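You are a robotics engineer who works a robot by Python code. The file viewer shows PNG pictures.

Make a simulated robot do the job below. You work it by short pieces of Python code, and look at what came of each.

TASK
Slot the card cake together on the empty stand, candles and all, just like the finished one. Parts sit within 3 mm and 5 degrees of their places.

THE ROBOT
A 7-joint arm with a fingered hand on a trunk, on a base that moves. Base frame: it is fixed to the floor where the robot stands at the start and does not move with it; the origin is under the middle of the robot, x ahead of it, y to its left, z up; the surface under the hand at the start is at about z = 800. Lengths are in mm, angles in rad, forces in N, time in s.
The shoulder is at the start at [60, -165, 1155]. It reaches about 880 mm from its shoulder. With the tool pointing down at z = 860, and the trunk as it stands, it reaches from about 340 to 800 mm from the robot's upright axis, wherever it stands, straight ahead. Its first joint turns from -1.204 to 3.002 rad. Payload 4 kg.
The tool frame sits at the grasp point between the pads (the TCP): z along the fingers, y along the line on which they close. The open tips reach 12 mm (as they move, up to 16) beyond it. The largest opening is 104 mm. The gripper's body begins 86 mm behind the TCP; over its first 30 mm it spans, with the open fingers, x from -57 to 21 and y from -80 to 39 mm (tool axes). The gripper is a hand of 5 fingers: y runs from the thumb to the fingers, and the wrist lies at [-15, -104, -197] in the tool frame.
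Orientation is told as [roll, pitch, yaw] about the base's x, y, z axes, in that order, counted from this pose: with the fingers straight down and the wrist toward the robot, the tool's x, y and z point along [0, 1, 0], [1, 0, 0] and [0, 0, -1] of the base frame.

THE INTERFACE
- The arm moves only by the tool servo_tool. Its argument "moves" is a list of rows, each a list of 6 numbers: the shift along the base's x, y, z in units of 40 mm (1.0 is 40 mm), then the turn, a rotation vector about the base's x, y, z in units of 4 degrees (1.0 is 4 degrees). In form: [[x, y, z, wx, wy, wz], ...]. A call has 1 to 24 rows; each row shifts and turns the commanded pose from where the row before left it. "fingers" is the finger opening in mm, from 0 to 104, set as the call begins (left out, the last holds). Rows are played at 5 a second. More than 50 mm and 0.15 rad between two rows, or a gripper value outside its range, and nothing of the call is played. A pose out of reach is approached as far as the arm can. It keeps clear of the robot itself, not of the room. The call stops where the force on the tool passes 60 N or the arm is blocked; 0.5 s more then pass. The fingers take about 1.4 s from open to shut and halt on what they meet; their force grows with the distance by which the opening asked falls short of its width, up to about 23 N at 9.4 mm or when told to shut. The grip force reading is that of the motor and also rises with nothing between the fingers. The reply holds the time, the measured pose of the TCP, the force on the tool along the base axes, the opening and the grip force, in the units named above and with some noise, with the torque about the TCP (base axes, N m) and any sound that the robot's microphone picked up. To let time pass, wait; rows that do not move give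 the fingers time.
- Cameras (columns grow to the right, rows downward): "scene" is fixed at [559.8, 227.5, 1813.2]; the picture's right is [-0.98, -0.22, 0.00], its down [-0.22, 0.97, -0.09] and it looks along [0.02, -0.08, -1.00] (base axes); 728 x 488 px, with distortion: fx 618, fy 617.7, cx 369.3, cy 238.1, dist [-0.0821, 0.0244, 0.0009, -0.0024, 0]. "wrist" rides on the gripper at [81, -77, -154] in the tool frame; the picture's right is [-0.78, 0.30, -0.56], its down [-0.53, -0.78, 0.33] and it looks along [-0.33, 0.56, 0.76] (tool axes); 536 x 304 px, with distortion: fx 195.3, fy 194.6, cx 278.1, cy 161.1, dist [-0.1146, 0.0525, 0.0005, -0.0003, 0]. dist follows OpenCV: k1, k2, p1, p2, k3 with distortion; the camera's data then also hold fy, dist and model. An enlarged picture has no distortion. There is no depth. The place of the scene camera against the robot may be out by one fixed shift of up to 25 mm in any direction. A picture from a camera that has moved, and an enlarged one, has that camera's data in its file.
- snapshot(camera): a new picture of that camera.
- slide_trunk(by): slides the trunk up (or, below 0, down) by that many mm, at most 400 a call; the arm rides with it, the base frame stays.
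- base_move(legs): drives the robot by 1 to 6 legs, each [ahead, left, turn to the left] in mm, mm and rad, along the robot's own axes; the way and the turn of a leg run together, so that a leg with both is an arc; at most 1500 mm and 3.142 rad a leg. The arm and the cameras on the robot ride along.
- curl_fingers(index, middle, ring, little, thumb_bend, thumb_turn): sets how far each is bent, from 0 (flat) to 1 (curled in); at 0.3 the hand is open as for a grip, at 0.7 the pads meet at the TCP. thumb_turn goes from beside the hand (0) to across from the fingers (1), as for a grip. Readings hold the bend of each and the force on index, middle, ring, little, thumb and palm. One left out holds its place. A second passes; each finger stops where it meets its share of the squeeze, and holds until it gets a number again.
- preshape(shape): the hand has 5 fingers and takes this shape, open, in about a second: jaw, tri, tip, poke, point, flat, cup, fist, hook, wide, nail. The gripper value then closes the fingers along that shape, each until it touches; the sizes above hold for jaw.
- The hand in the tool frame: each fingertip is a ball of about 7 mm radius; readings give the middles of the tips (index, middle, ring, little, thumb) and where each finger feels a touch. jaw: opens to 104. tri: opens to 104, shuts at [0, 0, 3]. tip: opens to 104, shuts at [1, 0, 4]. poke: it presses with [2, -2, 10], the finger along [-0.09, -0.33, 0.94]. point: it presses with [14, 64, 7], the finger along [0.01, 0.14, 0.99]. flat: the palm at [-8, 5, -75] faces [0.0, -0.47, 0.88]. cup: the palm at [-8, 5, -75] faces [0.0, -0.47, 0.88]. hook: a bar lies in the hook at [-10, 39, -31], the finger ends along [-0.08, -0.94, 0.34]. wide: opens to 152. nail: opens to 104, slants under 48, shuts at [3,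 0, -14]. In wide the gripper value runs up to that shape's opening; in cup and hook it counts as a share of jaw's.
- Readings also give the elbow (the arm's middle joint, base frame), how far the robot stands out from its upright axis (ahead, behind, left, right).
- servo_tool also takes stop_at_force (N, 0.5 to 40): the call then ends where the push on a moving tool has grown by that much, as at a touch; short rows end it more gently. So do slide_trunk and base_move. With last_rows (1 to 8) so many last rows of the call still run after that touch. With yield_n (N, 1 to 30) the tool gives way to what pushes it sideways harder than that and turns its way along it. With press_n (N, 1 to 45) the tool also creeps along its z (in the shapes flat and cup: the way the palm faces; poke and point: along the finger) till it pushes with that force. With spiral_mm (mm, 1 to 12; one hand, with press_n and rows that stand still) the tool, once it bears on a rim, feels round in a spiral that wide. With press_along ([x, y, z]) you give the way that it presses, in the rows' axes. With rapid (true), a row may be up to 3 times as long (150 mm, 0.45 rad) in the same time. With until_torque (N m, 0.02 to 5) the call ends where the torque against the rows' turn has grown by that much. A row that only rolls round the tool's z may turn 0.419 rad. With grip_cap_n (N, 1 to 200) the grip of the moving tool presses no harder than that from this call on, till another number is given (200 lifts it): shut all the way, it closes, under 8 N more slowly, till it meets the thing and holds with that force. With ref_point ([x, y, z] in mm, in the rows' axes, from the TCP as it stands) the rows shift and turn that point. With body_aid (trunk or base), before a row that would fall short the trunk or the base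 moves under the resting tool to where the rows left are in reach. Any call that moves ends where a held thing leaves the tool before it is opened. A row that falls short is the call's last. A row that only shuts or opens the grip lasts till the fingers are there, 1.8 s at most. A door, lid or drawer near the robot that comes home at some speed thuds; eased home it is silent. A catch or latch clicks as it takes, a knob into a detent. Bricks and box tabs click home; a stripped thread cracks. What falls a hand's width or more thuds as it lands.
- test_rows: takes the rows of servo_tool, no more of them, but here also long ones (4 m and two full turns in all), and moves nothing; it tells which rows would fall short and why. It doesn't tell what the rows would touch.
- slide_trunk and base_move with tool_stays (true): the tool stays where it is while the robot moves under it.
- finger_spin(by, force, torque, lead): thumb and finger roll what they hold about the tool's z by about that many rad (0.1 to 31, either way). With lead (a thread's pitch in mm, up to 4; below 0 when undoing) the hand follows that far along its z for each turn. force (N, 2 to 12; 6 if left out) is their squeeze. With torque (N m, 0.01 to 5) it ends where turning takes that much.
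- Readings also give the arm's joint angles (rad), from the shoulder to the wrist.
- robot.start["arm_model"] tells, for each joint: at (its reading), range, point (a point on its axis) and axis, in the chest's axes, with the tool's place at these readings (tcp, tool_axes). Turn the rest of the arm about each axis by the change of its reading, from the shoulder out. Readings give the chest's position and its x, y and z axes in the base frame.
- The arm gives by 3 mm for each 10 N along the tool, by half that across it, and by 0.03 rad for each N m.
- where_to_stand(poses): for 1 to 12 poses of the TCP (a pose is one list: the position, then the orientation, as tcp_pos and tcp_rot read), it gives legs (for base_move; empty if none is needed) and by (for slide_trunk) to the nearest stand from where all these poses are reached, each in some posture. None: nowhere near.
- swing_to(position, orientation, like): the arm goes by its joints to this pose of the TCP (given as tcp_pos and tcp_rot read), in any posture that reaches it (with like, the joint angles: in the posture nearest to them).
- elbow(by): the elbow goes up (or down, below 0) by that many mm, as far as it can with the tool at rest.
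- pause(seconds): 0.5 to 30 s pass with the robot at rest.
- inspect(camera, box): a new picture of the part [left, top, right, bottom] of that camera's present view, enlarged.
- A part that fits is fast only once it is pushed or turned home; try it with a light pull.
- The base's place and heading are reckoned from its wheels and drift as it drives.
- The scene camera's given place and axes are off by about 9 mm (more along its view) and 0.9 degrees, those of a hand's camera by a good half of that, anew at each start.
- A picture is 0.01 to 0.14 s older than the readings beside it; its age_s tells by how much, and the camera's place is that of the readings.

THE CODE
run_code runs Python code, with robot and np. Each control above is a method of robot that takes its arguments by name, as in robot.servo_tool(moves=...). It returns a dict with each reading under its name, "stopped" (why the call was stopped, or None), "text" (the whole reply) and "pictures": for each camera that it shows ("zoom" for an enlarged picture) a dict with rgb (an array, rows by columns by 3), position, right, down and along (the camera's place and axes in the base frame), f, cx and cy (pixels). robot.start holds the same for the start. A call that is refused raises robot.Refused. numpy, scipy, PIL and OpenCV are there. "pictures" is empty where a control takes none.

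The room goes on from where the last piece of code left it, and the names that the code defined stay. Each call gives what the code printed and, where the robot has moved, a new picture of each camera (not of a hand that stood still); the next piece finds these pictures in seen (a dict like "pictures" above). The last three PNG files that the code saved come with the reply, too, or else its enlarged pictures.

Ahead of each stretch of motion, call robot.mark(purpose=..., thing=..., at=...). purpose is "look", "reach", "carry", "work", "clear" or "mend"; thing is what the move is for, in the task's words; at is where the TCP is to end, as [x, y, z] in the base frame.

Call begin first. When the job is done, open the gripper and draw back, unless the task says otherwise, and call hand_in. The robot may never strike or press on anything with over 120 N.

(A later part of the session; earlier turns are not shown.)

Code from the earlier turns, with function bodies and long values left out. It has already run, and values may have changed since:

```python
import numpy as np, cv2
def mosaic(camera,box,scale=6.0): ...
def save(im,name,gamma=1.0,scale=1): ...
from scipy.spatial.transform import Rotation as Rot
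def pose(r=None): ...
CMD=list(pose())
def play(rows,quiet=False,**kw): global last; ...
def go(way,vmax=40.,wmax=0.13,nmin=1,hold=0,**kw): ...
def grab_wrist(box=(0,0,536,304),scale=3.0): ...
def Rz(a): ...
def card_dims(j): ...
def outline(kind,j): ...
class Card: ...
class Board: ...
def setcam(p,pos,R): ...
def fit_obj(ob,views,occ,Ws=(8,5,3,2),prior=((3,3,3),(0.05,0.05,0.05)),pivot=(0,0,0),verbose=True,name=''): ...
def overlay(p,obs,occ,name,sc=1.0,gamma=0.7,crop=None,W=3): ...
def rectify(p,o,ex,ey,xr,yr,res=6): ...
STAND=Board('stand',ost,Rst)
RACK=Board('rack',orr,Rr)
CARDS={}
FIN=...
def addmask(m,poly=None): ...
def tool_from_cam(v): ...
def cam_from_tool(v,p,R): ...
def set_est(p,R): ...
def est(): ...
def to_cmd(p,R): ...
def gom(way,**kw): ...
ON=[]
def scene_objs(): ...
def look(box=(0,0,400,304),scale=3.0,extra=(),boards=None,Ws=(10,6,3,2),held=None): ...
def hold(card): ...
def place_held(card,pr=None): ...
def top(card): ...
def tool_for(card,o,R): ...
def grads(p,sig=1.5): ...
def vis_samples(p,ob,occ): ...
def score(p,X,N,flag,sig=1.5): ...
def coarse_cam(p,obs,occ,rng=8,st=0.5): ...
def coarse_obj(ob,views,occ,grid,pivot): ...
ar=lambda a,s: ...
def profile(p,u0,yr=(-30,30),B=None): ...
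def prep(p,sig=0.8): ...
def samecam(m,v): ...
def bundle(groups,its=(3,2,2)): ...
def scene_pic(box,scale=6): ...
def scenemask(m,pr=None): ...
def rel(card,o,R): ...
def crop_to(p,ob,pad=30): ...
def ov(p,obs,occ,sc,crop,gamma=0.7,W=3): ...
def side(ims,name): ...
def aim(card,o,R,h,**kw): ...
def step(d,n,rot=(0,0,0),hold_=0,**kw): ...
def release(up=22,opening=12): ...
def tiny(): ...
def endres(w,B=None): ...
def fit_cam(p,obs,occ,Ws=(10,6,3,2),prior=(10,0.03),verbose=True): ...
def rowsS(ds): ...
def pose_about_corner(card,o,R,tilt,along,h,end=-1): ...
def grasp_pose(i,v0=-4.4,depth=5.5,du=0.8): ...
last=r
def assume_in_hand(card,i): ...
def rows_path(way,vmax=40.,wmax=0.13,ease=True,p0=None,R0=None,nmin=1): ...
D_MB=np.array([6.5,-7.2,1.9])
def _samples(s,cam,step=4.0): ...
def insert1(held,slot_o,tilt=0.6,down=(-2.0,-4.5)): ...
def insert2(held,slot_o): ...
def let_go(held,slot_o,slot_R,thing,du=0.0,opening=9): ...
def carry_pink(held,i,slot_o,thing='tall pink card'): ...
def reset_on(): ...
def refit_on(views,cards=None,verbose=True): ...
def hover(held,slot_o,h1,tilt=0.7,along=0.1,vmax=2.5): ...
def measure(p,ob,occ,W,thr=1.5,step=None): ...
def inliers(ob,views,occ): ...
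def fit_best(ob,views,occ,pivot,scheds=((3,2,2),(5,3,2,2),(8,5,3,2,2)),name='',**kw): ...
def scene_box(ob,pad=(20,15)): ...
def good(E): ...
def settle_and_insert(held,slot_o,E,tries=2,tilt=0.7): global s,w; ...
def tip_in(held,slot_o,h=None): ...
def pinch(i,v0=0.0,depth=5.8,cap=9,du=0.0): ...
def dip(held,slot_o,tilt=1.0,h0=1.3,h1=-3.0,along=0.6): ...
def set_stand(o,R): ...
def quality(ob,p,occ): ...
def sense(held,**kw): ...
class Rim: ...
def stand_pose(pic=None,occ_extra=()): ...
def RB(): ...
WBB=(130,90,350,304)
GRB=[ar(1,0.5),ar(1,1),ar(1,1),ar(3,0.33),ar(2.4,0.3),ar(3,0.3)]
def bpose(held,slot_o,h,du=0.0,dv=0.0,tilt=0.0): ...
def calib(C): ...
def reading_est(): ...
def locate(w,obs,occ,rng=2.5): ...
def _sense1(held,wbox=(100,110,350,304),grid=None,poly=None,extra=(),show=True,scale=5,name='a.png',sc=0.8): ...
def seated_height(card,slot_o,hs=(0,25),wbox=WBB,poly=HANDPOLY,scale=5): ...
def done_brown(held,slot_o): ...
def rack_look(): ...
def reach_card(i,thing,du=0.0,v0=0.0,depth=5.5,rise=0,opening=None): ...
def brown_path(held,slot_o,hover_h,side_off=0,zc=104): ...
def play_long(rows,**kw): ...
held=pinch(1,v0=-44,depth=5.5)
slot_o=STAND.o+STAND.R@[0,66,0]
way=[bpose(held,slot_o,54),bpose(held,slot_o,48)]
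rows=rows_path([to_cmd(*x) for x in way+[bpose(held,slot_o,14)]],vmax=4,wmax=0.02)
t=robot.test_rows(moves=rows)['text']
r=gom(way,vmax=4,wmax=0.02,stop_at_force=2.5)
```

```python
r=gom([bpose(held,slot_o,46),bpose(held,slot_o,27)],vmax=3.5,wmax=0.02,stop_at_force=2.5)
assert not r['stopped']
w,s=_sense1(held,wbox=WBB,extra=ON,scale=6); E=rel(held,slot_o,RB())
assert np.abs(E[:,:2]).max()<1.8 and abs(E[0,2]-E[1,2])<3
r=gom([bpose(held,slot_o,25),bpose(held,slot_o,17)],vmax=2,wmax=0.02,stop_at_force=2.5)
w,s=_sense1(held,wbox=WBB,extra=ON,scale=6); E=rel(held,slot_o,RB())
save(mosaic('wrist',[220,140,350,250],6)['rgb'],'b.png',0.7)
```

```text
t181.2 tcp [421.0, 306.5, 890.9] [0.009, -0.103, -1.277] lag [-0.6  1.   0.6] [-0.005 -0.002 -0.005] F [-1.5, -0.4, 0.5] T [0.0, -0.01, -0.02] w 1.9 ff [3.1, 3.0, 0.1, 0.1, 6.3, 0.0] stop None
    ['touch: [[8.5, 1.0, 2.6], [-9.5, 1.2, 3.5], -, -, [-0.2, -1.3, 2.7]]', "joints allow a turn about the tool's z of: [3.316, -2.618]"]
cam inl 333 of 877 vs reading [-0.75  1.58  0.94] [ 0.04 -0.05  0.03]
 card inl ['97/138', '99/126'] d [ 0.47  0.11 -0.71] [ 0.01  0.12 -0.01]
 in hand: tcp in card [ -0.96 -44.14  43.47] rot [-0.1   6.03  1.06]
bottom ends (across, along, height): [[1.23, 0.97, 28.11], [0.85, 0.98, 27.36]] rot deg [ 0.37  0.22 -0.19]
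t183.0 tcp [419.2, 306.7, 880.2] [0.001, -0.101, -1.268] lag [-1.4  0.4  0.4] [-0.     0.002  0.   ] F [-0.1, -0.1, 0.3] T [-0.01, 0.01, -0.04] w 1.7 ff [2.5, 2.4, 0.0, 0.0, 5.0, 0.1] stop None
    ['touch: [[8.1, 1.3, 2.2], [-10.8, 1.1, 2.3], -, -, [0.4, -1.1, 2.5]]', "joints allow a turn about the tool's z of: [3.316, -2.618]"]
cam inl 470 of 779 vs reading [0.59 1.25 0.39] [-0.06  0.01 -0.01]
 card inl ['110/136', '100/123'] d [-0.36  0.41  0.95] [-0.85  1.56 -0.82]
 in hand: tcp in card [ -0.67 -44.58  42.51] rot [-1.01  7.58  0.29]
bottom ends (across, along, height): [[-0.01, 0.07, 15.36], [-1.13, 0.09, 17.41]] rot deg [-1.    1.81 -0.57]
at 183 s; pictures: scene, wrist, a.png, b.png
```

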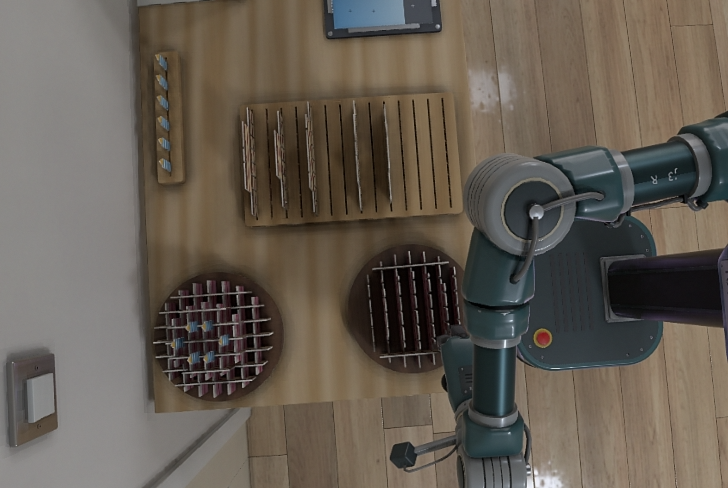

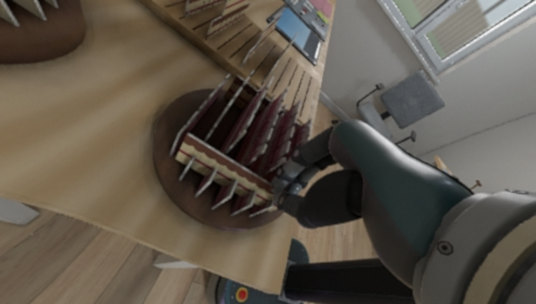

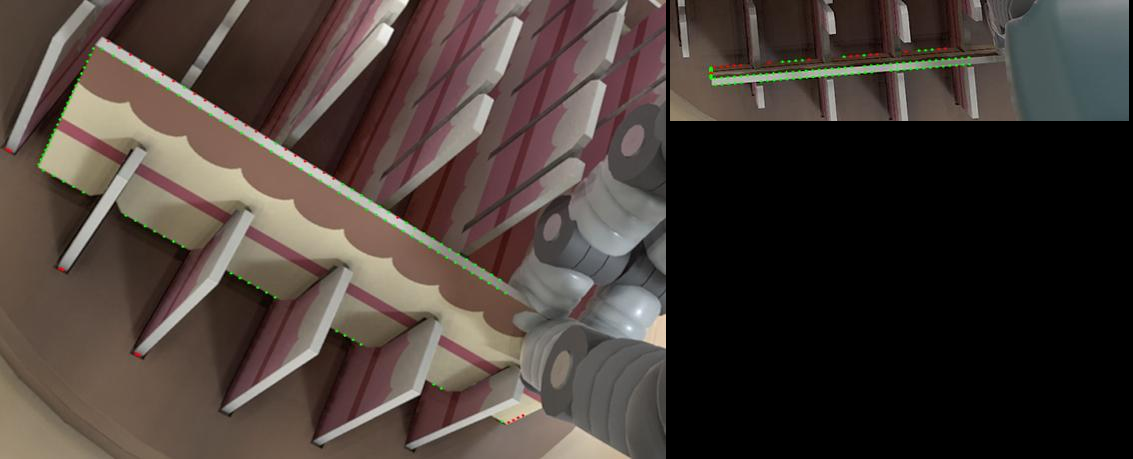

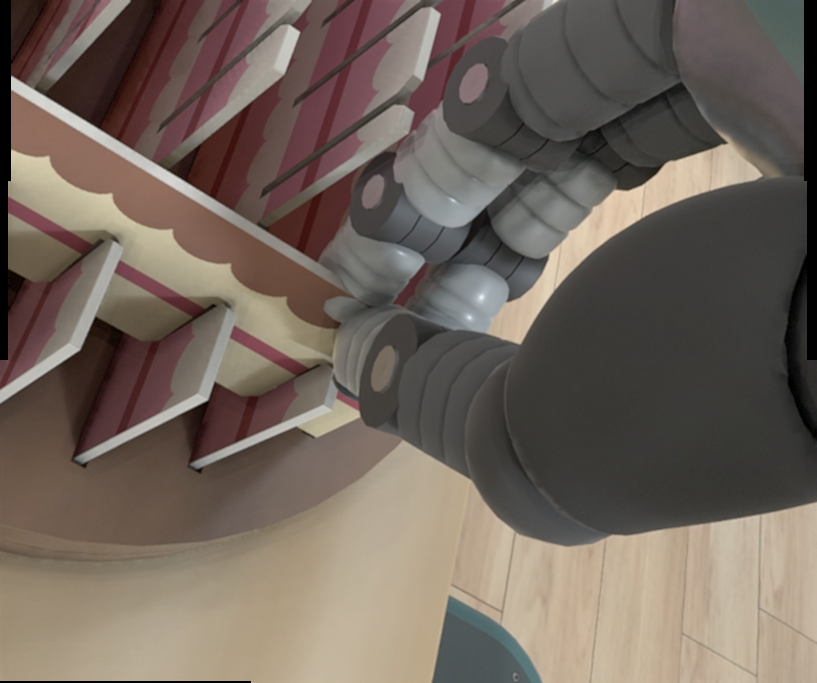

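```python
robot.mark(purpose='clear',thing='second short brown card',at=(est()[0]+[0,0,45]-D_MB).tolist())
r=play(rowsS([(0,1.0,0),(0,1.0,0),(0,0,0)]),fingers=7.5); print(r['fingertips'])
E=seated_height(held,slot_o,(0,16))
```

```text
t184.1 tcp [418.9, 308.9, 881.5] [0.001, -0.101, -1.268] lag [-1.1  0.7  1.7] [-0.     0.002  0.   ] F [-0.3, -0.2, 0.0] T [0.0, 0.03, -0.01] w 7.1 ff [0.0, 0.1, 0.1, 0.0, 0.1, 0.1] stop None
    ["joints allow a turn about the tool's z of: [3.316, -2.618]"]
[[7.7, 9.4, 3.0], [-8.8, 10.1, 3.4], [-25.7, -5.6, -60.5], [-36.3, -7.4, -66.4], [0.0, -9.2, 1.5]]
cam inl 535 of 751 vs reading [-0.53  1.63 -0.5 ] [-0.05  0.02 -0.  ]
coarse [ 0.   0.  -8.4  1.4  0.   0. ] inl ['125/133', '107/122'] d [-0.11 -0.12  0.19] [-1.36  0.17 -0.49]
bottom ends (across, along, height): [[0.32, -0.11, -0.17], [-0.67, -0.1, -0.25]] rot deg [ 0.04  0.18 -0.49]
at 184 s; pictures: scene, wrist, a.png
```

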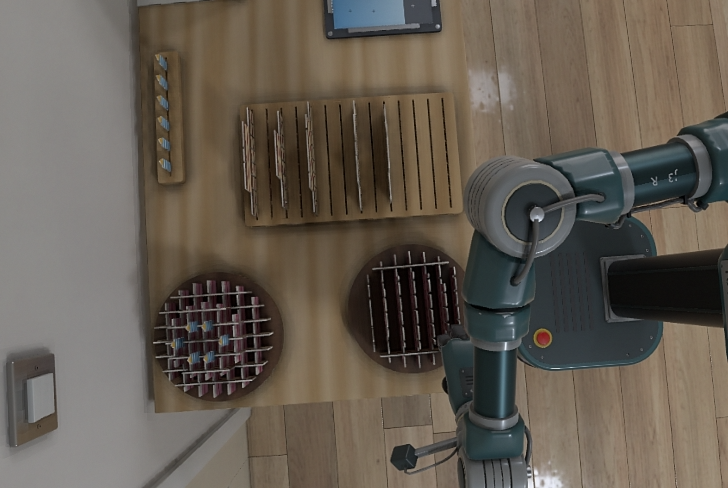

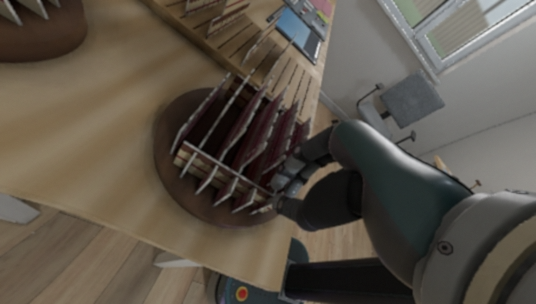

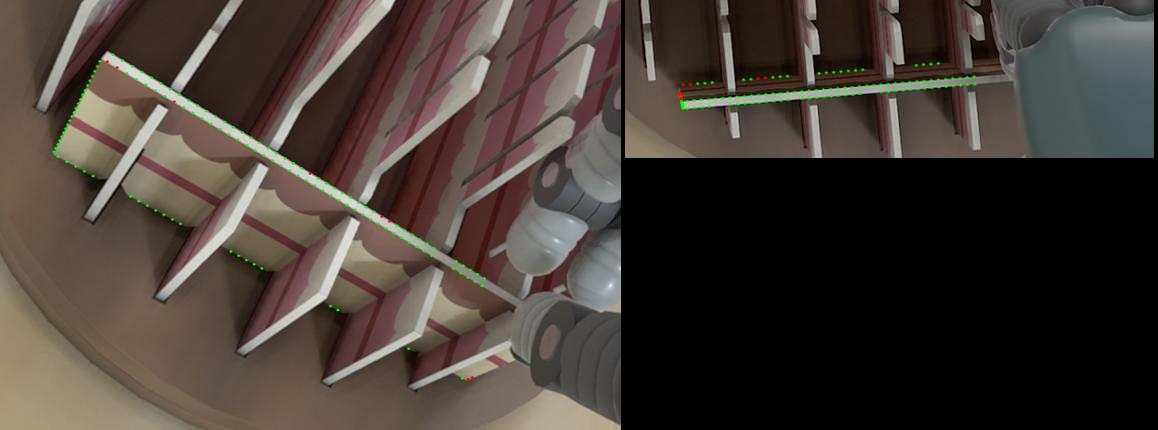

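```python
done_brown(held,slot_o)
v=reach_card(4,'tall brown card',v0=0,du=1.8,rise=42,opening=11)
```

```text
t188.9 tcp [573.9, 27.4, 907.7] [-0.005, -0.082, 0.286] lag [-2.3  1.9  0.7] [-0.004 -0.002 -0.005] F [0.1, -0.2, 0.1] T [0.02, -0.06, -0.05] w 12.3 ff [0.0, 0.0, 0.0, 0.1, 0.0, 0.0] stop None
    ["joints allow a turn about the tool's z of: [5.585, -0.524]"]
stand moved since start [0.06 0.96 0.  ] [ 0.    0.   -0.41] rim n 176
  B [ 0.24 65.73 -0.42] [ 0.59 -0.42 -0.55]
cam inl 1132 of 1370 vs reading [-0.62 -1.49 -0.28] [ 0.04 -0.04  0.07]
target inl ['96/101', '91/91'] d [ 0.37 -0.5  -0.17] [ 0.05 -0.32  0.02]
    [  0.17  -0.3  -12.28] [0.05 1.5  0.02] tips [[8.6, 11.8, 4.4], [-8.8, 12.7, 3.8], [-1.1, -14.1, 3.0]]
t190.3 tcp [576.7, 29.5, 891.1] [0.001, -0.08, 0.292] lag [-0.9  1.5  1.9] [-0.001 -0.002 -0.002] F [1.0, -0.2, 0.2] T [-0.03, 0.01, 0.03] w 12.3 ff [0.0, 0.0, 0.0, 0.1, 0.1, 0.1] stop None
    ["joints allow a turn about the tool's z of: [5.585, -0.524]"]
cam inl 1114 of 1330 vs reading [-0.83  0.09 -0.99] [-0.01 -0.1  -0.  ]
off target [0.97 0.75 0.5 ]
at 190 s; pictures: scene, wrist, a.png
```

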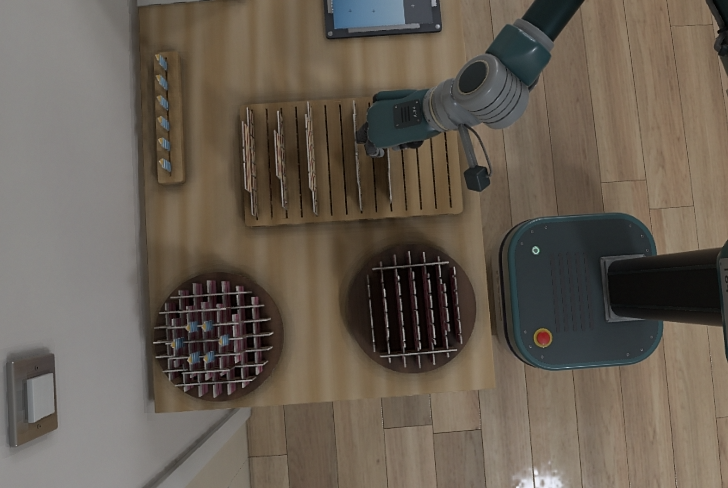

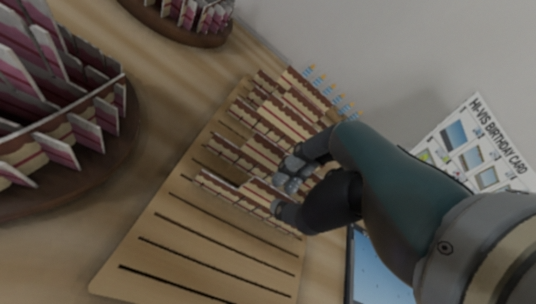

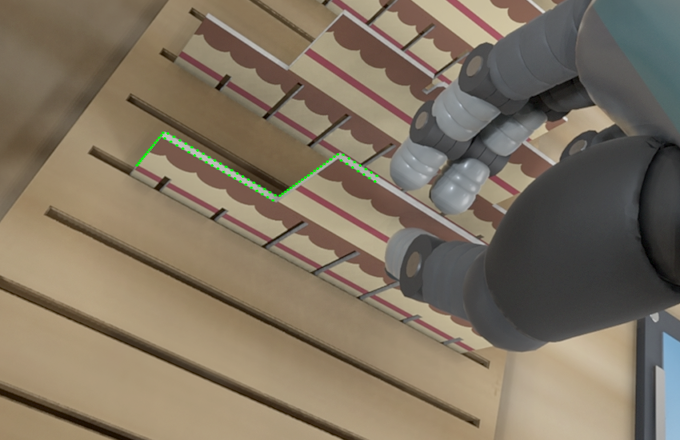

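```python
def fetch_brown(i,v0,vslot,thing,hover_h=94):
    global held,slot_o,w,s
    held=pinch(i,v0=v0,depth=5.5,du=0.3)
    slot_o=STAND.o+STAND.R@[0,vslot,0]
    robot.mark(purpose='carry',thing=thing,at=(tool_for(held,slot_o+[0,0,14],RB())[0]-D_MB).tolist())
    rows=brown_path(held,slot_o,hover_h,side_off=-6,zc=108); print(len(rows))
    t=robot.test_rows(moves=rows[-24:] if len(rows)>24 else rows)['text']
    if 'every row' not in t: print(t); return rows
    r=play_long(rows); print(r['joint angles'])
    w,s=sense(held,wbox=WBB,grid=GRB,extra=ON,scale=6); return rel(held,slot_o,RB())
WBB=(130,100,380,304)
E=fetch_brown(4,0,44,'tall brown card')
```

```text
t192.7 tcp [574.3, 29.5, 889.5] [0.001, -0.083, 0.291] lag [-1.2  2.9  0.8] [-0.    -0.005 -0.003] F [-0.3, 0.7, -0.3] T [-0.01, 0.02, 0.04] w 0.6 ff [3.8, 3.1, 0.0, 0.0, 6.9, 0.0] stop None
    ['mean force: [0.04, -0.1, 0.15]', 'touch: [[7.1, 0.0, 3.1], [-8.7, 0.1, 3.3], -, -, [0.3, -1.4, 3.4]]', "joints allow a turn about the tool's z of: [5.585, -0.524]"]
[[7.8, 6.1, 4.1], [-8.9, 5.2, 3.2], [-24.3, -7.1, -62.6], [-35.9, -7.4, -69.0], [0.3, -8.3, 2.1]]
21
t198.1 tcp [467.8, 299.9, 997.6] [-0.004, -0.087, -1.25] lag [-2.9  0.3  0.3] [-0.008  0.001  0.   ] F [0.3, -0.3, 0.7] T [-0.01, 0.01, -0.04] w 0.8 ff [3.7, 3.3, 0.1, 0.0, 7.1, 0.0] stop None
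    ['touch: [[7.9, 0.5, 3.3], [-8.6, -0.2, 2.4], -, -, [0.3, -1.6, 2.6]]', "joints allow a turn about the tool's z of: [3.665, -2.618]"]
[1.976, -0.033, -1.951, 1.429, -1.304, 1.976, -0.304]
cam inl 1117 of 1471 vs reading [1.97 0.47 0.09] [ 0.02 -0.06 -0.03]
 coarse [ 0.  -1.   1.   0.3  0.6  1.2] inl ['150/178', '67/83'] d [-0.3  -0.07  0.66] [ 0.06  0.   -0.18]
 in hand: tcp in card [ 0.33  1.03 81.2 ] rot [0.29 5.24 0.93]
 retry [ 0.  -0.8  0.8  0.   0.5  0.8] inl ['150/178', '67/83'] d [-0.31 -0.28  0.86] [0.36 0.1  0.27]
 retry [ 0.  -0.8  0.8  0.   0.8  1. ] inl ['150/178', '67/83'] d [-0.31 -0.28  0.85] [ 0.36 -0.15  0.02]
 in hand: tcp in card [ 0.33  1.03 81.2 ] rot [0.29 5.24 0.93] q 0.84
bottom ends (across, along, height): [[-2.13, 0.69, 95.58], [0.87, 0.71, 95.48]] rot deg [0.03 0.33 1.13]
at 198 s; pictures: scene, wrist, a.png
```

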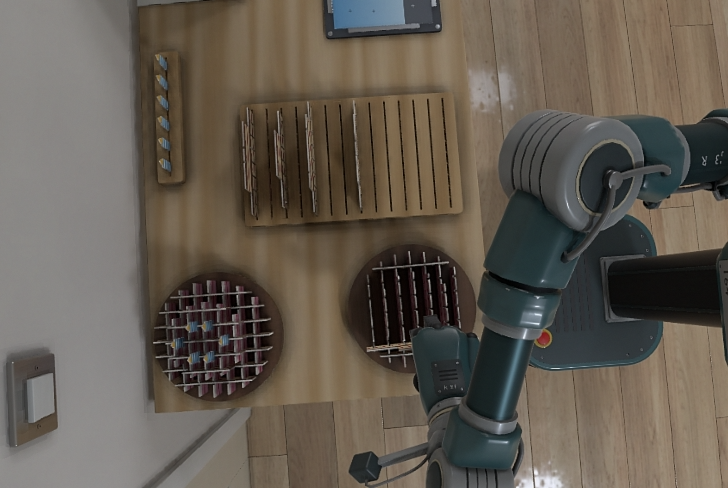

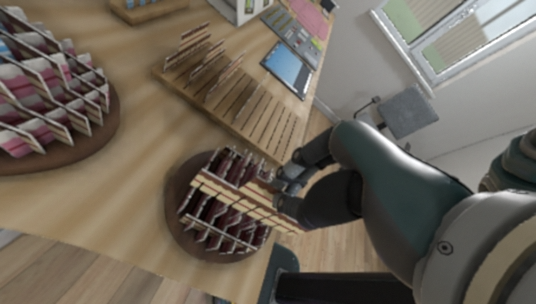

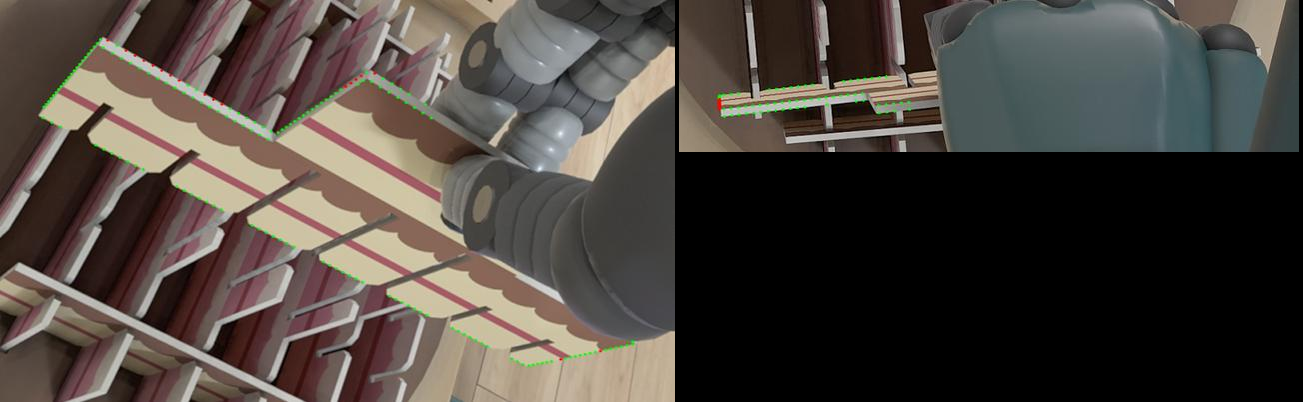

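```python
_sense2=sense
def sense(held,qmin=0.72,**kw):
    pr=(held.ho.copy(),held.hR.copy())
    w,s=_sense1(held,**kw); held.q=quality(held,w,scene_objs())
    if held.q<qmin:
        held.ho,held.hR=pr; kw['grid']=[ar(0.6,0.6),ar(0.8,0.8),ar(0.8,0.8),ar(4,0.25),ar(2.5,0.25),ar(3.5,0.25)]
        w,s=_sense1(held,**kw); held.q=quality(held,w,scene_objs())
    return w,s
def lower_brown(held,slot_o,h_from,h_to,vmax=5):
    global w,s
    r=gom([bpose(held,slot_o,h_from),bpose(held,slot_o,h_to)],vmax=vmax,wmax=0.02,stop_at_force=2.5)
    if r['stopped']: set_est(*reading_est())
    w,s=sense(held,wbox=WBB,extra=ON,scale=6); E=rel(held,slot_o,RB())
    ok=(not r['stopped']) and np.abs(E[:,:2]).max()<1.9 and abs(E[:,2]-h_to).max()<3 and held.q>0.6
    print('ok' if ok else 'CHECK',round(held.q,2)); return ok,E
ok,E=lower_brown(held,slot_o,90,78,vmax=3)
assert ok
ok,E=lower_brown(held,slot_o,72,47)
```

```text
t199.8 tcp [469.9, 299.1, 980.3] [-0.005, -0.087, -1.268] lag [-0.2 -0.1  0.6] [-0.002  0.003  0.002] F [0.5, 0.5, -0.7] T [0.02, 0.02, -0.02] w 0.8 ff [3.7, 3.3, 0.0, 0.0, 7.1, 0.1] stop None
    ['touch: [[7.7, 0.2, 3.1], [-9.3, 0.0, 2.6], -, -, [0.2, -2.0, 3.1]]', "joints allow a turn about the tool's z of: [3.665, -2.618]"]
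cam inl 935 of 1349 vs reading [0.14 2.2  0.52] [ 0.05 -0.1  -0.  ]
 card inl ['127/173', '80/100'] d [ 0.23  0.04 -0.42] [-0.09  0.13 -0.1 ]
 in hand: tcp in card [ 0.09  0.98 81.62] rot [0.19 5.37 0.83]
bottom ends (across, along, height): [[-0.99, 0.53, 78.15], [-0.94, 0.53, 78.33]] rot deg [-0.07  0.5   0.02]
ok 0.73
t201.9 tcp [468.7, 300.5, 948.4] [-0.005, -0.093, -1.266] lag [-0.9  1.8 -0.1] [-0.     0.005  0.004] F [0.6, 0.2, -0.3] T [0.02, -0.01, 0.06] w 0.5 ff [3.7, 3.1, 0.1, 0.0, 6.7, 0.0] stop None
    ['touch: [[8.2, 0.3, 2.6], [-9.0, 2.1, 2.7], -, -, [0.0, -1.4, 2.8]]', "joints allow a turn about the tool's z of: [3.665, -2.618]"]
cam inl 967 of 1241 vs reading [-0.19  1.16 -0.08] [-0.04  0.03 -0.15]
 card inl ['112/169', '64/106'] d [ 0.46 -0.35 -0.57] [0.19 0.26 0.53]
 in hand: tcp in card [-0.38  1.35 82.19] rot [0.4  5.63 1.35]
cam inl 969 of 1241 vs reading [-0.19  1.16 -0.08] [-0.04  0.03 -0.15]
 coarse [0.  0.  0.  0.2 0.  0.5] inl ['113/169', '63/106'] d [ 0.45 -0.35 -0.57] [-0.06  0.26  0.03]
 in hand: tcp in card [-0.38  1.35 82.19] rot [0.4  5.63 1.36]
bottom ends (across, along, height): [[-1.62, -0.84, 45.13], [-0.27, -0.83, 45.18]] rot deg [-0.02  0.33  0.51]
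ok 0.67
at 202 s; pictures: scene, wrist, a.png
```

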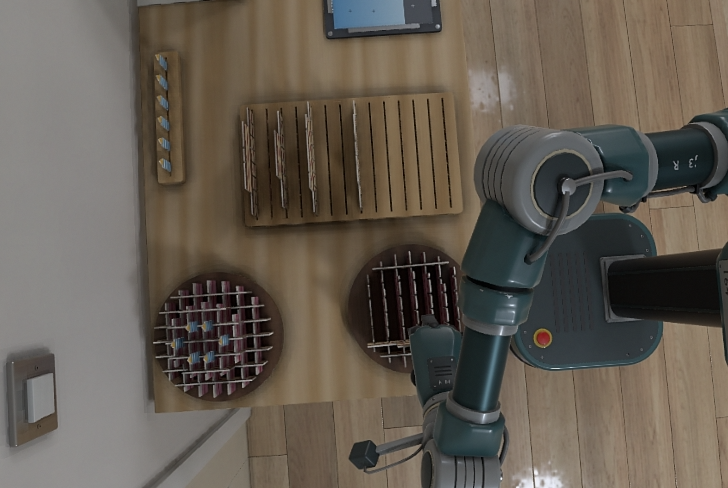

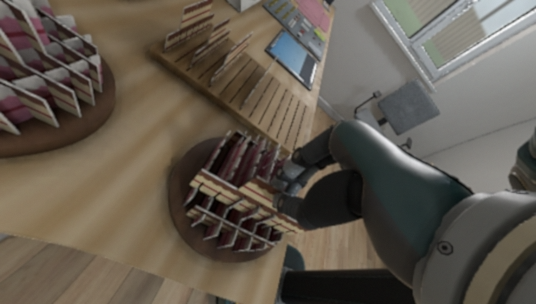

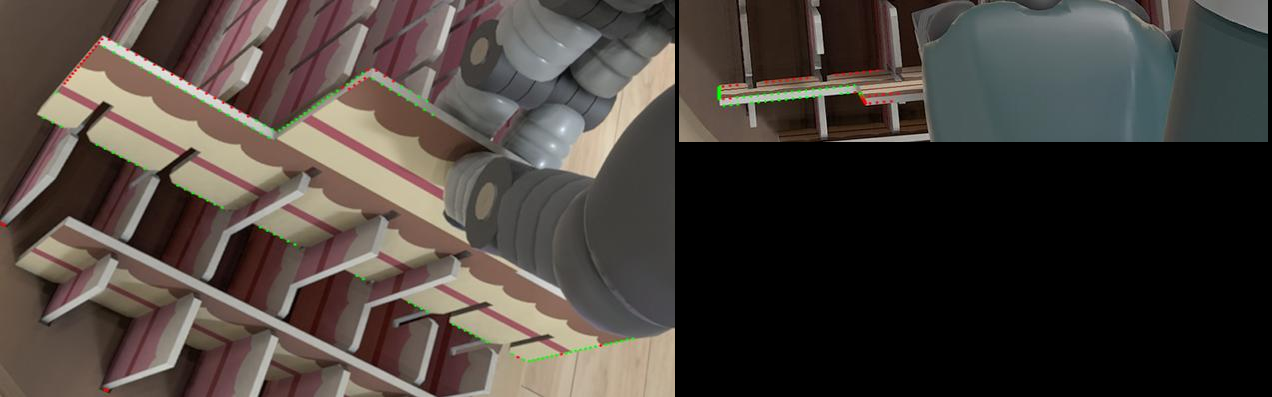

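```python
ok,E=lower_brown(held,slot_o,43.5,15,vmax=3)
```

```text
t203.8 tcp [469.8, 299.9, 937.1] [0.001, -0.103, -1.278] lag [0. 0. 0.] [0. 0. 0.] F [-1.0, 1.0, 0.2] T [0.04, -0.04, -0.01] w 0.1 ff [0.1, 0.0, 0.0, 0.1, 0.0, 0.1] stop stopped in row 7: the force on the tool changed by as much as was asked; the commanded pose now lies on the row's line, as far along as the tool got
    ["joints allow a turn about the tool's z of: [3.491, -2.618]", "stopped in row 7: the force on the tool changed by as much as was asked; the commanded pose now lies on the row's line, as far along as the tool got"]
cam inl 827 of 1209 vs reading [0.28 0.08 0.72] [-0.03  0.03  0.03]
 card inl ['16/158', '61/87'] d [ 2.26  1.02 -1.81] [-1.8   2.44 -0.43]
 in hand: tcp in card [-2.86  0.14 83.85] rot [-1.45  8.05  1.02]
cam inl 827 of 1209 vs reading [0.28 0.08 0.72] [-0.03  0.03  0.03]
 coarse [ 0.6 -0.8  0.8  1.5  0.2 -1.2] inl ['24/152', '75/97'] d [1.19 0.2  2.26] [-2.04  0.28  0.95]
 in hand: tcp in card [-2.19  2.02 79.12] rot [-0.16  6.16  1.09]
bottom ends (across, along, height): [[3.23, -0.48, 37.42], [2.55, -0.47, 38.02]] rot deg [-0.22  0.29 -0.26]
CHECK 0.16
at 204 s; pictures: scene, wrist, a.png
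```

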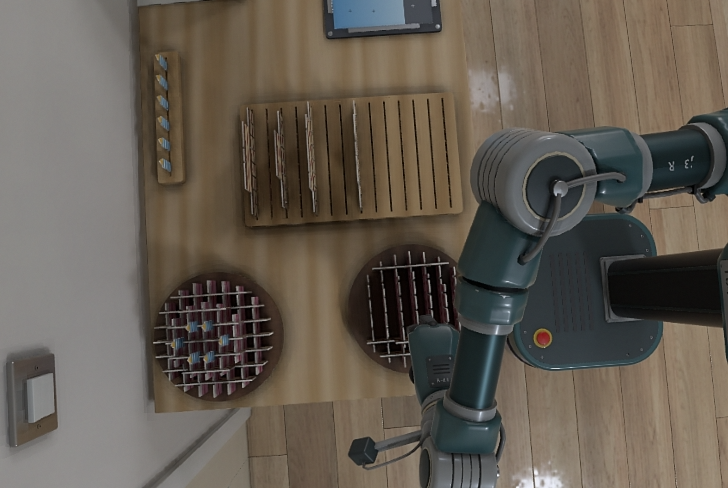

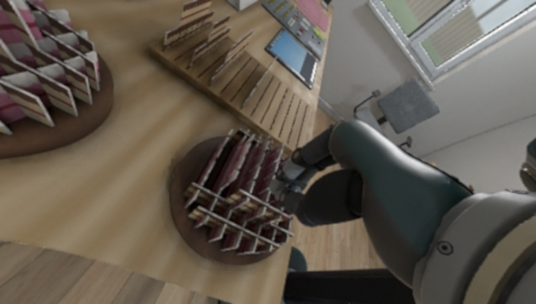

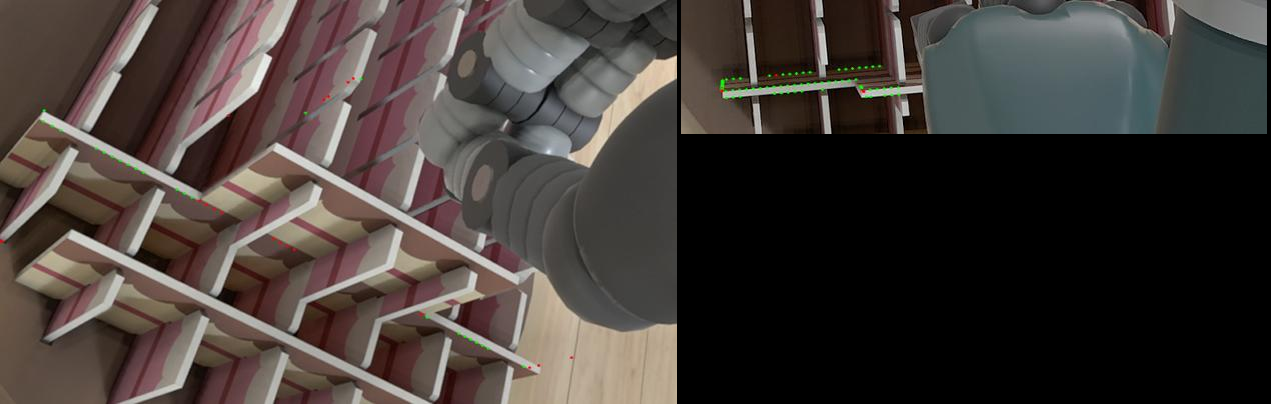

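```python
print(last['fingertips'],last['bend'],last['grip_force'])
E=seated_height(held,slot_o,(0,16))
```

```text
[[8.4, 2.5, 2.3], [-9.1, 1.6, 2.0], [-25.2, -4.2, -66.3], [-37.3, -5.8, -71.3], [1.6, 0.1, -0.4]] [0.71, 0.72, 1.0, 1.0, 0.73, 1.0] 9.0
cam inl 926 of 1276 vs reading [0.22 0.06 0.5 ] [-0.04  0.04  0.  ]
coarse [ 0.   0.  -8.1 -0.1  0.   0. ] inl ['99/117', '79/83'] d [-0.07  0.02 -0.48] [ 0.21  0.04 -0.17]
bottom ends (across, along, height): [[0.15, 0.06, -0.43], [-0.3, 0.06, -0.73]] rot deg [ 0.11  0.03 -0.17]
at 204 s; pictures: a.png
```

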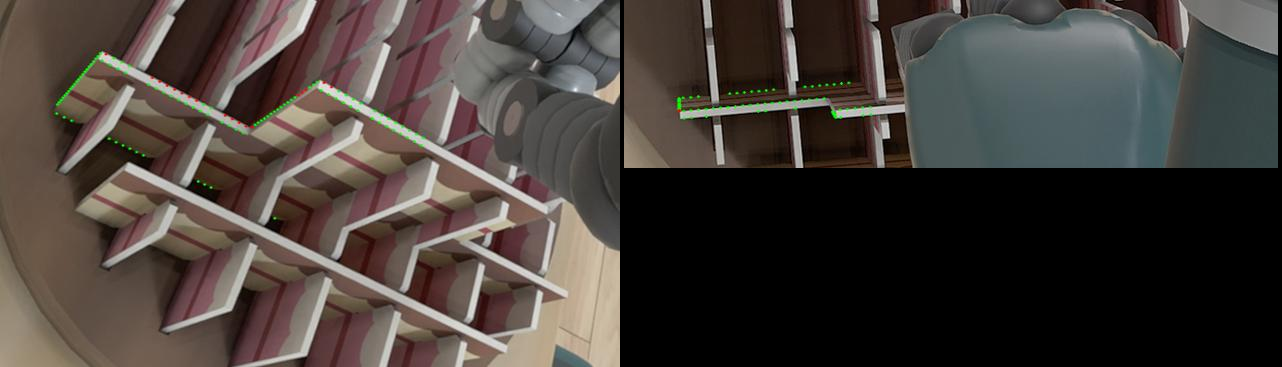

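```python
done_brown(held,slot_o)
v=reach_card(6,'notched brown card',v0=-11,du=1.8,depth=7.5,rise=0,opening=11)
```

```text
t208.1 tcp [621.7, 31.4, 905.3] [0.0, -0.073, 0.286] lag [-1.4  0.6 -0.1] [-0.002  0.007 -0.005] F [-0.6, 1.0, 0.4] T [0.01, -0.02, -0.02] w 8.2 ff [0.0, 0.1, 0.1, 0.0, 0.1, 0.1] stop None
    ["joints allow a turn about the tool's z of: [5.585, -0.524]"]
stand moved since start [0.06 1.02 0.  ] [ 0.    0.   -0.46] rim n 176
  B [-0.12 43.83 -0.48] [ 0.03 -0.09 -0.08]
cam inl 1014 of 1116 vs reading [ 0.78 -0.43  1.05] [-0.06 -0.15  0.07]
target inl ['109/111', '103/103'] d [ 0.29 -0.1  -0.22] [ 0.08 -0.32  0.01]
    [  0.08  -0.3  -12.32] [0.08 1.63 0.  ] tips [[8.4, 11.6, 4.7], [-8.6, 12.1, 3.6], [-0.3, -13.4, 2.6]]
t209.5 tcp [623.9, 31.7, 886.5] [-0.001, -0.083, 0.285] lag [-0.9  0.7 -0.1] [-0.001  0.001 -0.009] F [-0.3, -0.3, 0.1] T [-0.03, -0.06, 0.0] w 8.2 ff [0.0, 0.1, 0.1, 0.0, 0.1, 0.0] stop None
    ["joints allow a turn about the tool's z of: [5.585, -0.349]"]
cam inl 976 of 1041 vs reading [-0.04 -0.37  0.34] [-0.05  0.02  0.11]
off target [-0.38 -0.06 -0.74]
at 210 s; pictures: scene, wrist, a.png
```

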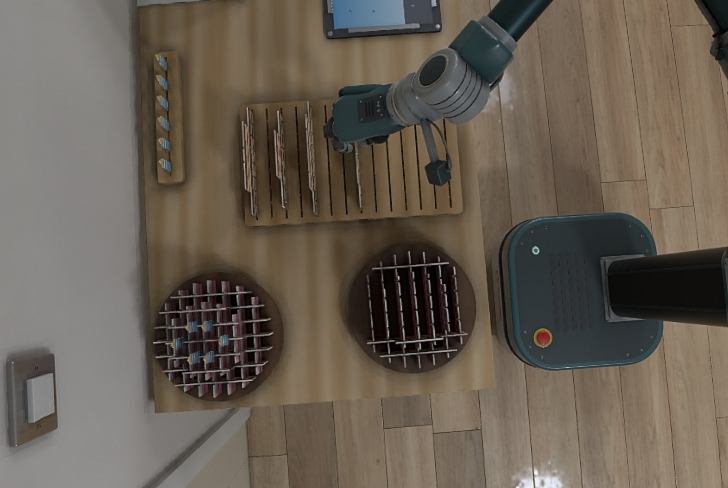

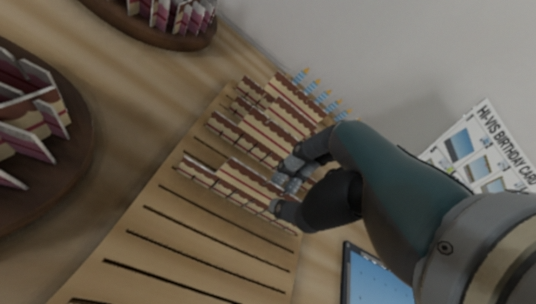

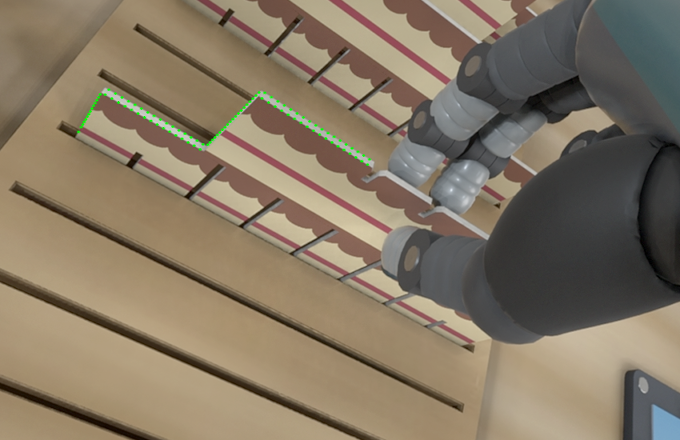

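```python
def fetch_brown(i,v0,vslot,thing,hover_h=94,depth=8.0):
    global held,slot_o,w,s
    held=pinch(i,v0=v0,depth=depth,du=0.3)
    slot_o=STAND.o+STAND.R@[0,vslot,0]
    robot.mark(purpose='carry',thing=thing,at=(tool_for(held,slot_o+[0,0,17],RB())[0]-D_MB).tolist())
    rows=brown_path(held,slot_o,hover_h,side_off=-6,zc=108); print(len(rows))
    t=robot.test_rows(moves=rows[-24:] if len(rows)>24 else rows)['text']
    if 'every row' not in t: print(t); return rows
    r=play_long(rows); print(r['joint angles'])
    w,s=sense(held,wbox=WBB,grid=GRB,extra=ON,scale=6); return rel(held,slot_o,RB())
E=fetch_brown(6,-11,22,'notched brown card')
assert held.q>0.65
ok,E=lower_brown(held,slot_o,90,78,vmax=3)
assert ok
ok,E=lower_brown(held,slot_o,72,48.5)
```

```text
t211.4 tcp [622.6, 30.1, 887.3] [-0.001, -0.083, 0.285] lag [-1.1 -0.7  0.4] [-0.001  0.001 -0.009] F [-0.6, -0.5, -0.1] T [-0.02, -0.01, -0.04] w 0.0 ff [4.9, 4.0, 0.1, 0.0, 9.1, 0.0] stop None
    ['mean force: [0.2, -0.1, -0.1]', 'touch: [[9.0, 2.2, 4.2], [-9.2, 1.2, 2.3], -, -, [0.6, -0.6, 2.3]]', "joints allow a turn about the tool's z of: [5.585, -0.349]"]
[[9.0, 5.4, 3.2], [-8.8, 5.7, 2.9], [-24.6, -7.2, -62.5], [-36.4, -8.4, -67.2], [0.1, -6.2, 2.4]]
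21
t216.2 tcp [464.5, 276.0, 997.1] [-0.001, -0.082, -1.253] lag [-1.6 -0.5  1.6] [-0.001  0.002 -0.002] F [-0.2, 0.3, 0.1] T [0.01, -0.02, 0.01] w 0.0 ff [4.4, 4.1, 0.0, 0.0, 8.5, 0.0] stop None
    ['touch: [[8.9, -0.1, 3.4], [-8.6, 0.2, 2.8], -, -, [0.5, -2.2, 3.9]]', "joints allow a turn about the tool's z of: [3.491, -2.618]"]
[2.032, 0.007, -2.03, 1.541, -1.25, 1.885, -0.271]
cam inl 1059 of 1556 vs reading [ 0.15  1.15 -0.05] [-0.05  0.05 -0.07]
 coarse [ 0.   0.   0.  -0.  -0.  -0.6] inl ['178/195', '127/127'] d [0.06 0.04 0.21] [0.13 0.08 0.18]
 in hand: tcp in card [ -0.03 -11.14  80.14] rot [ 0.15  4.77 -0.21]
bottom ends (across, along, height): [[-0.58, 0.41, 95.93], [-1.06, 0.41, 95.93]] rot deg [-0.    0.08 -0.16]
t217.9 tcp [466.3, 276.0, 979.1] [-0.003, -0.083, -1.252] lag [0.4 0.4 1.6] [-0.001  0.004 -0.004] F [-0.1, -0.9, 0.1] T [-0.01, -0.02, 0.03] w 0.0 ff [4.5, 4.0, 0.0, 0.0, 8.7, 0.1] stop None
    ['touch: [[8.4, 0.5, 4.3], [-8.0, 0.2, 4.4], -, -, [0.0, -2.1, 3.9]]', "joints allow a turn about the tool's z of: [3.491, -2.618]"]
cam inl 1022 of 1576 vs reading [-0.33  1.46 -0.22] [ 0.01 -0.02 -0.03]
 card inl ['156/189', '100/107'] d [ 0.12 -0.03 -0.15] [-0.   -0.32 -0.08]
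 in hand: tcp in card [ -0.13 -11.11  80.29] rot [ 0.14  4.46 -0.28]
bottom ends (across, along, height): [[0.17, 1.55, 77.54], [-0.28, 1.55, 77.66]] rot deg [-0.04 -0.24 -0.15]
ok 0.83
t219.8 tcp [463.2, 274.8, 948.7] [-0.003, -0.083, -1.252] lag [-1.3  0.   0.3] [-0.005  0.003 -0.006] F [-0.1, -0.1, -0.6] T [0.01, 0.01, -0.01] w 0.0 ff [4.5, 4.0, 0.0, 0.1, 8.6, 0.1] stop None
    ['touch: [[9.2, 0.0, 4.0], [-8.8, -0.2, 3.3], -, -, [-0.5, -1.8, 4.3]]', "joints allow a turn about the tool's z of: [3.491, -2.618]"]
cam inl 994 of 1477 vs reading [0.62 1.5  0.27] [ 0.01 -0.04 -0.03]
 card inl ['139/170', '109/109'] d [ 0.09 -0.03 -0.14] [ 0.04  0.14 -0.1 ]
 in hand: tcp in card [ -0.22 -11.08  80.43] rot [ 0.17  4.6  -0.39]
bottom ends (across, along, height): [[0.35, -0.81, 47.58], [-0.41, -0.81, 47.54]] rot deg [ 0.01 -0.09 -0.26]
ok 0.82
at 220 s; pictures: scene, wrist, a.png
```

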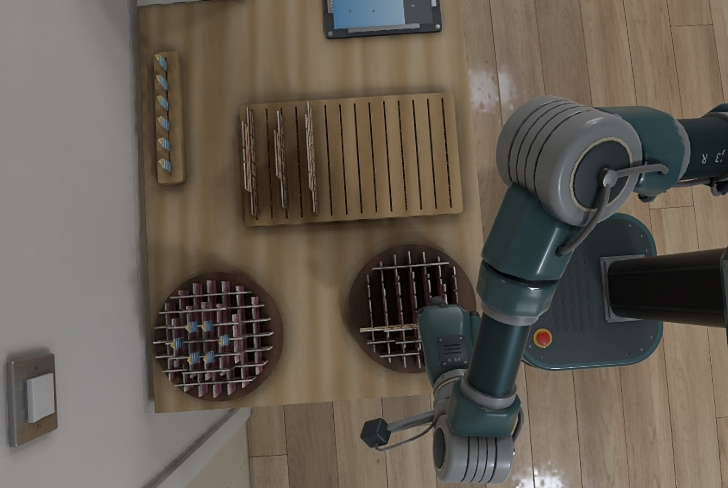

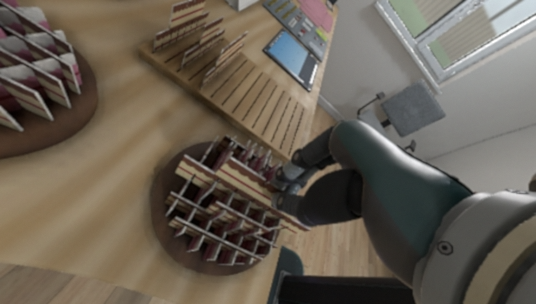

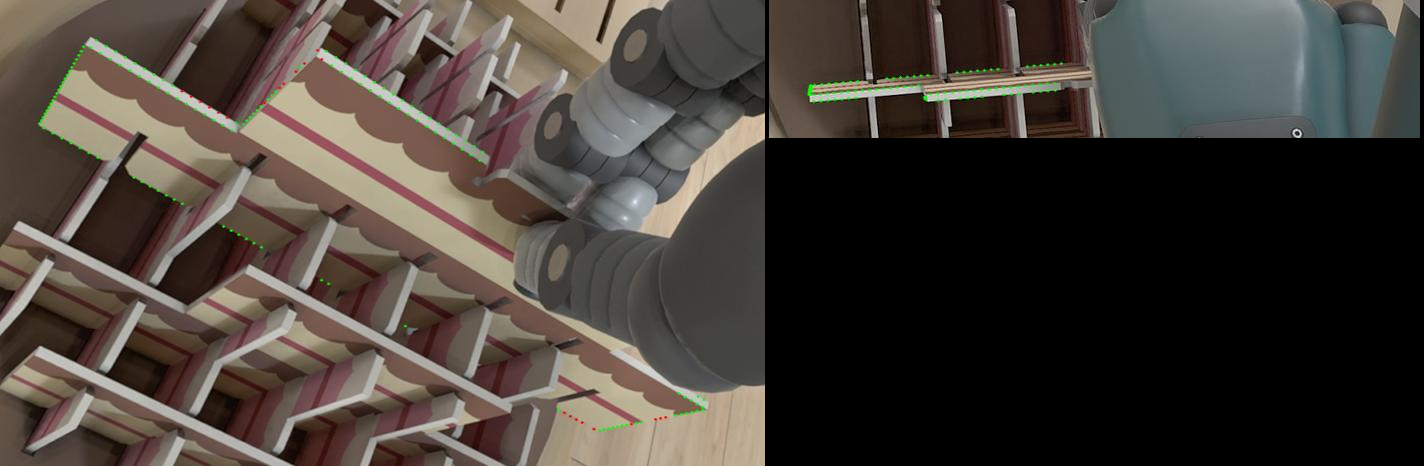

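```python
def finish_brown(held,slot_o,thing,h=18):
    global w,s
    r=gom([bpose(held,slot_o,45.5),bpose(held,slot_o,h)],vmax=3,wmax=0.02,stop_at_force=4)
    if r['stopped']:
        set_est(*reading_est()); w,s=sense(held,wbox=WBB,extra=ON,scale=6); rel(held,slot_o,RB()); return False
    robot.mark(purpose='clear',thing=thing,at=(est()[0]+[0,0,20]-D_MB).tolist())
    r=play([[0]*6]*3,fingers=11)
    E=seated_height(held,slot_o,(0,18)); return abs(E[:,2]).max()<1.3
ok=finish_brown(held,slot_o,'notched brown card'); print(ok)
```

```text
t222.7 tcp [463.7, 274.5, 920.0] [-0.004, -0.074, -1.244] lag [-1.6 -0.3  1.1] [ 0.001  0.006 -0.003] F [-0.6, -0.3, -0.4] T [0.02, 0.0, 0.0] w 0.0 ff [0.0, 0.0, 0.0, 0.0, 0.0, 0.0] stop None
    ["joints allow a turn about the tool's z of: [3.491, -2.443]"]
t224.6 tcp [463.6, 274.7, 920.2] [-0.001, -0.071, -1.244] lag [-1.7 -0.1  1.3] [ 0.005  0.004 -0.002] F [0.1, -0.4, -0.1] T [0.0, 0.0, -0.02] w 9.9 ff [0.0, 0.0, 0.0, 0.0, 0.0, 0.1] stop None
    ['mean force: [-0.13, 0.24, -0.07]', "joints allow a turn about the tool's z of: [3.491, -2.443]"]
cam inl 950 of 1389 vs reading [-0.25  1.71 -0.38] [-0.14  0.09  0.16]
coarse [  0.    0.6 -10.    0.8   0.    0. ] inl ['120/129', '28/84'] d [-0.24 -0.4   0.6 ] [-0.8   0.07 -0.29]
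bottom ends (across, along, height): [[0.17, 0.19, -0.41], [-0.7, 0.19, -0.41]] rot deg [-0.    0.07 -0.29]
True
at 225 s; pictures: scene, wrist, a.png
```

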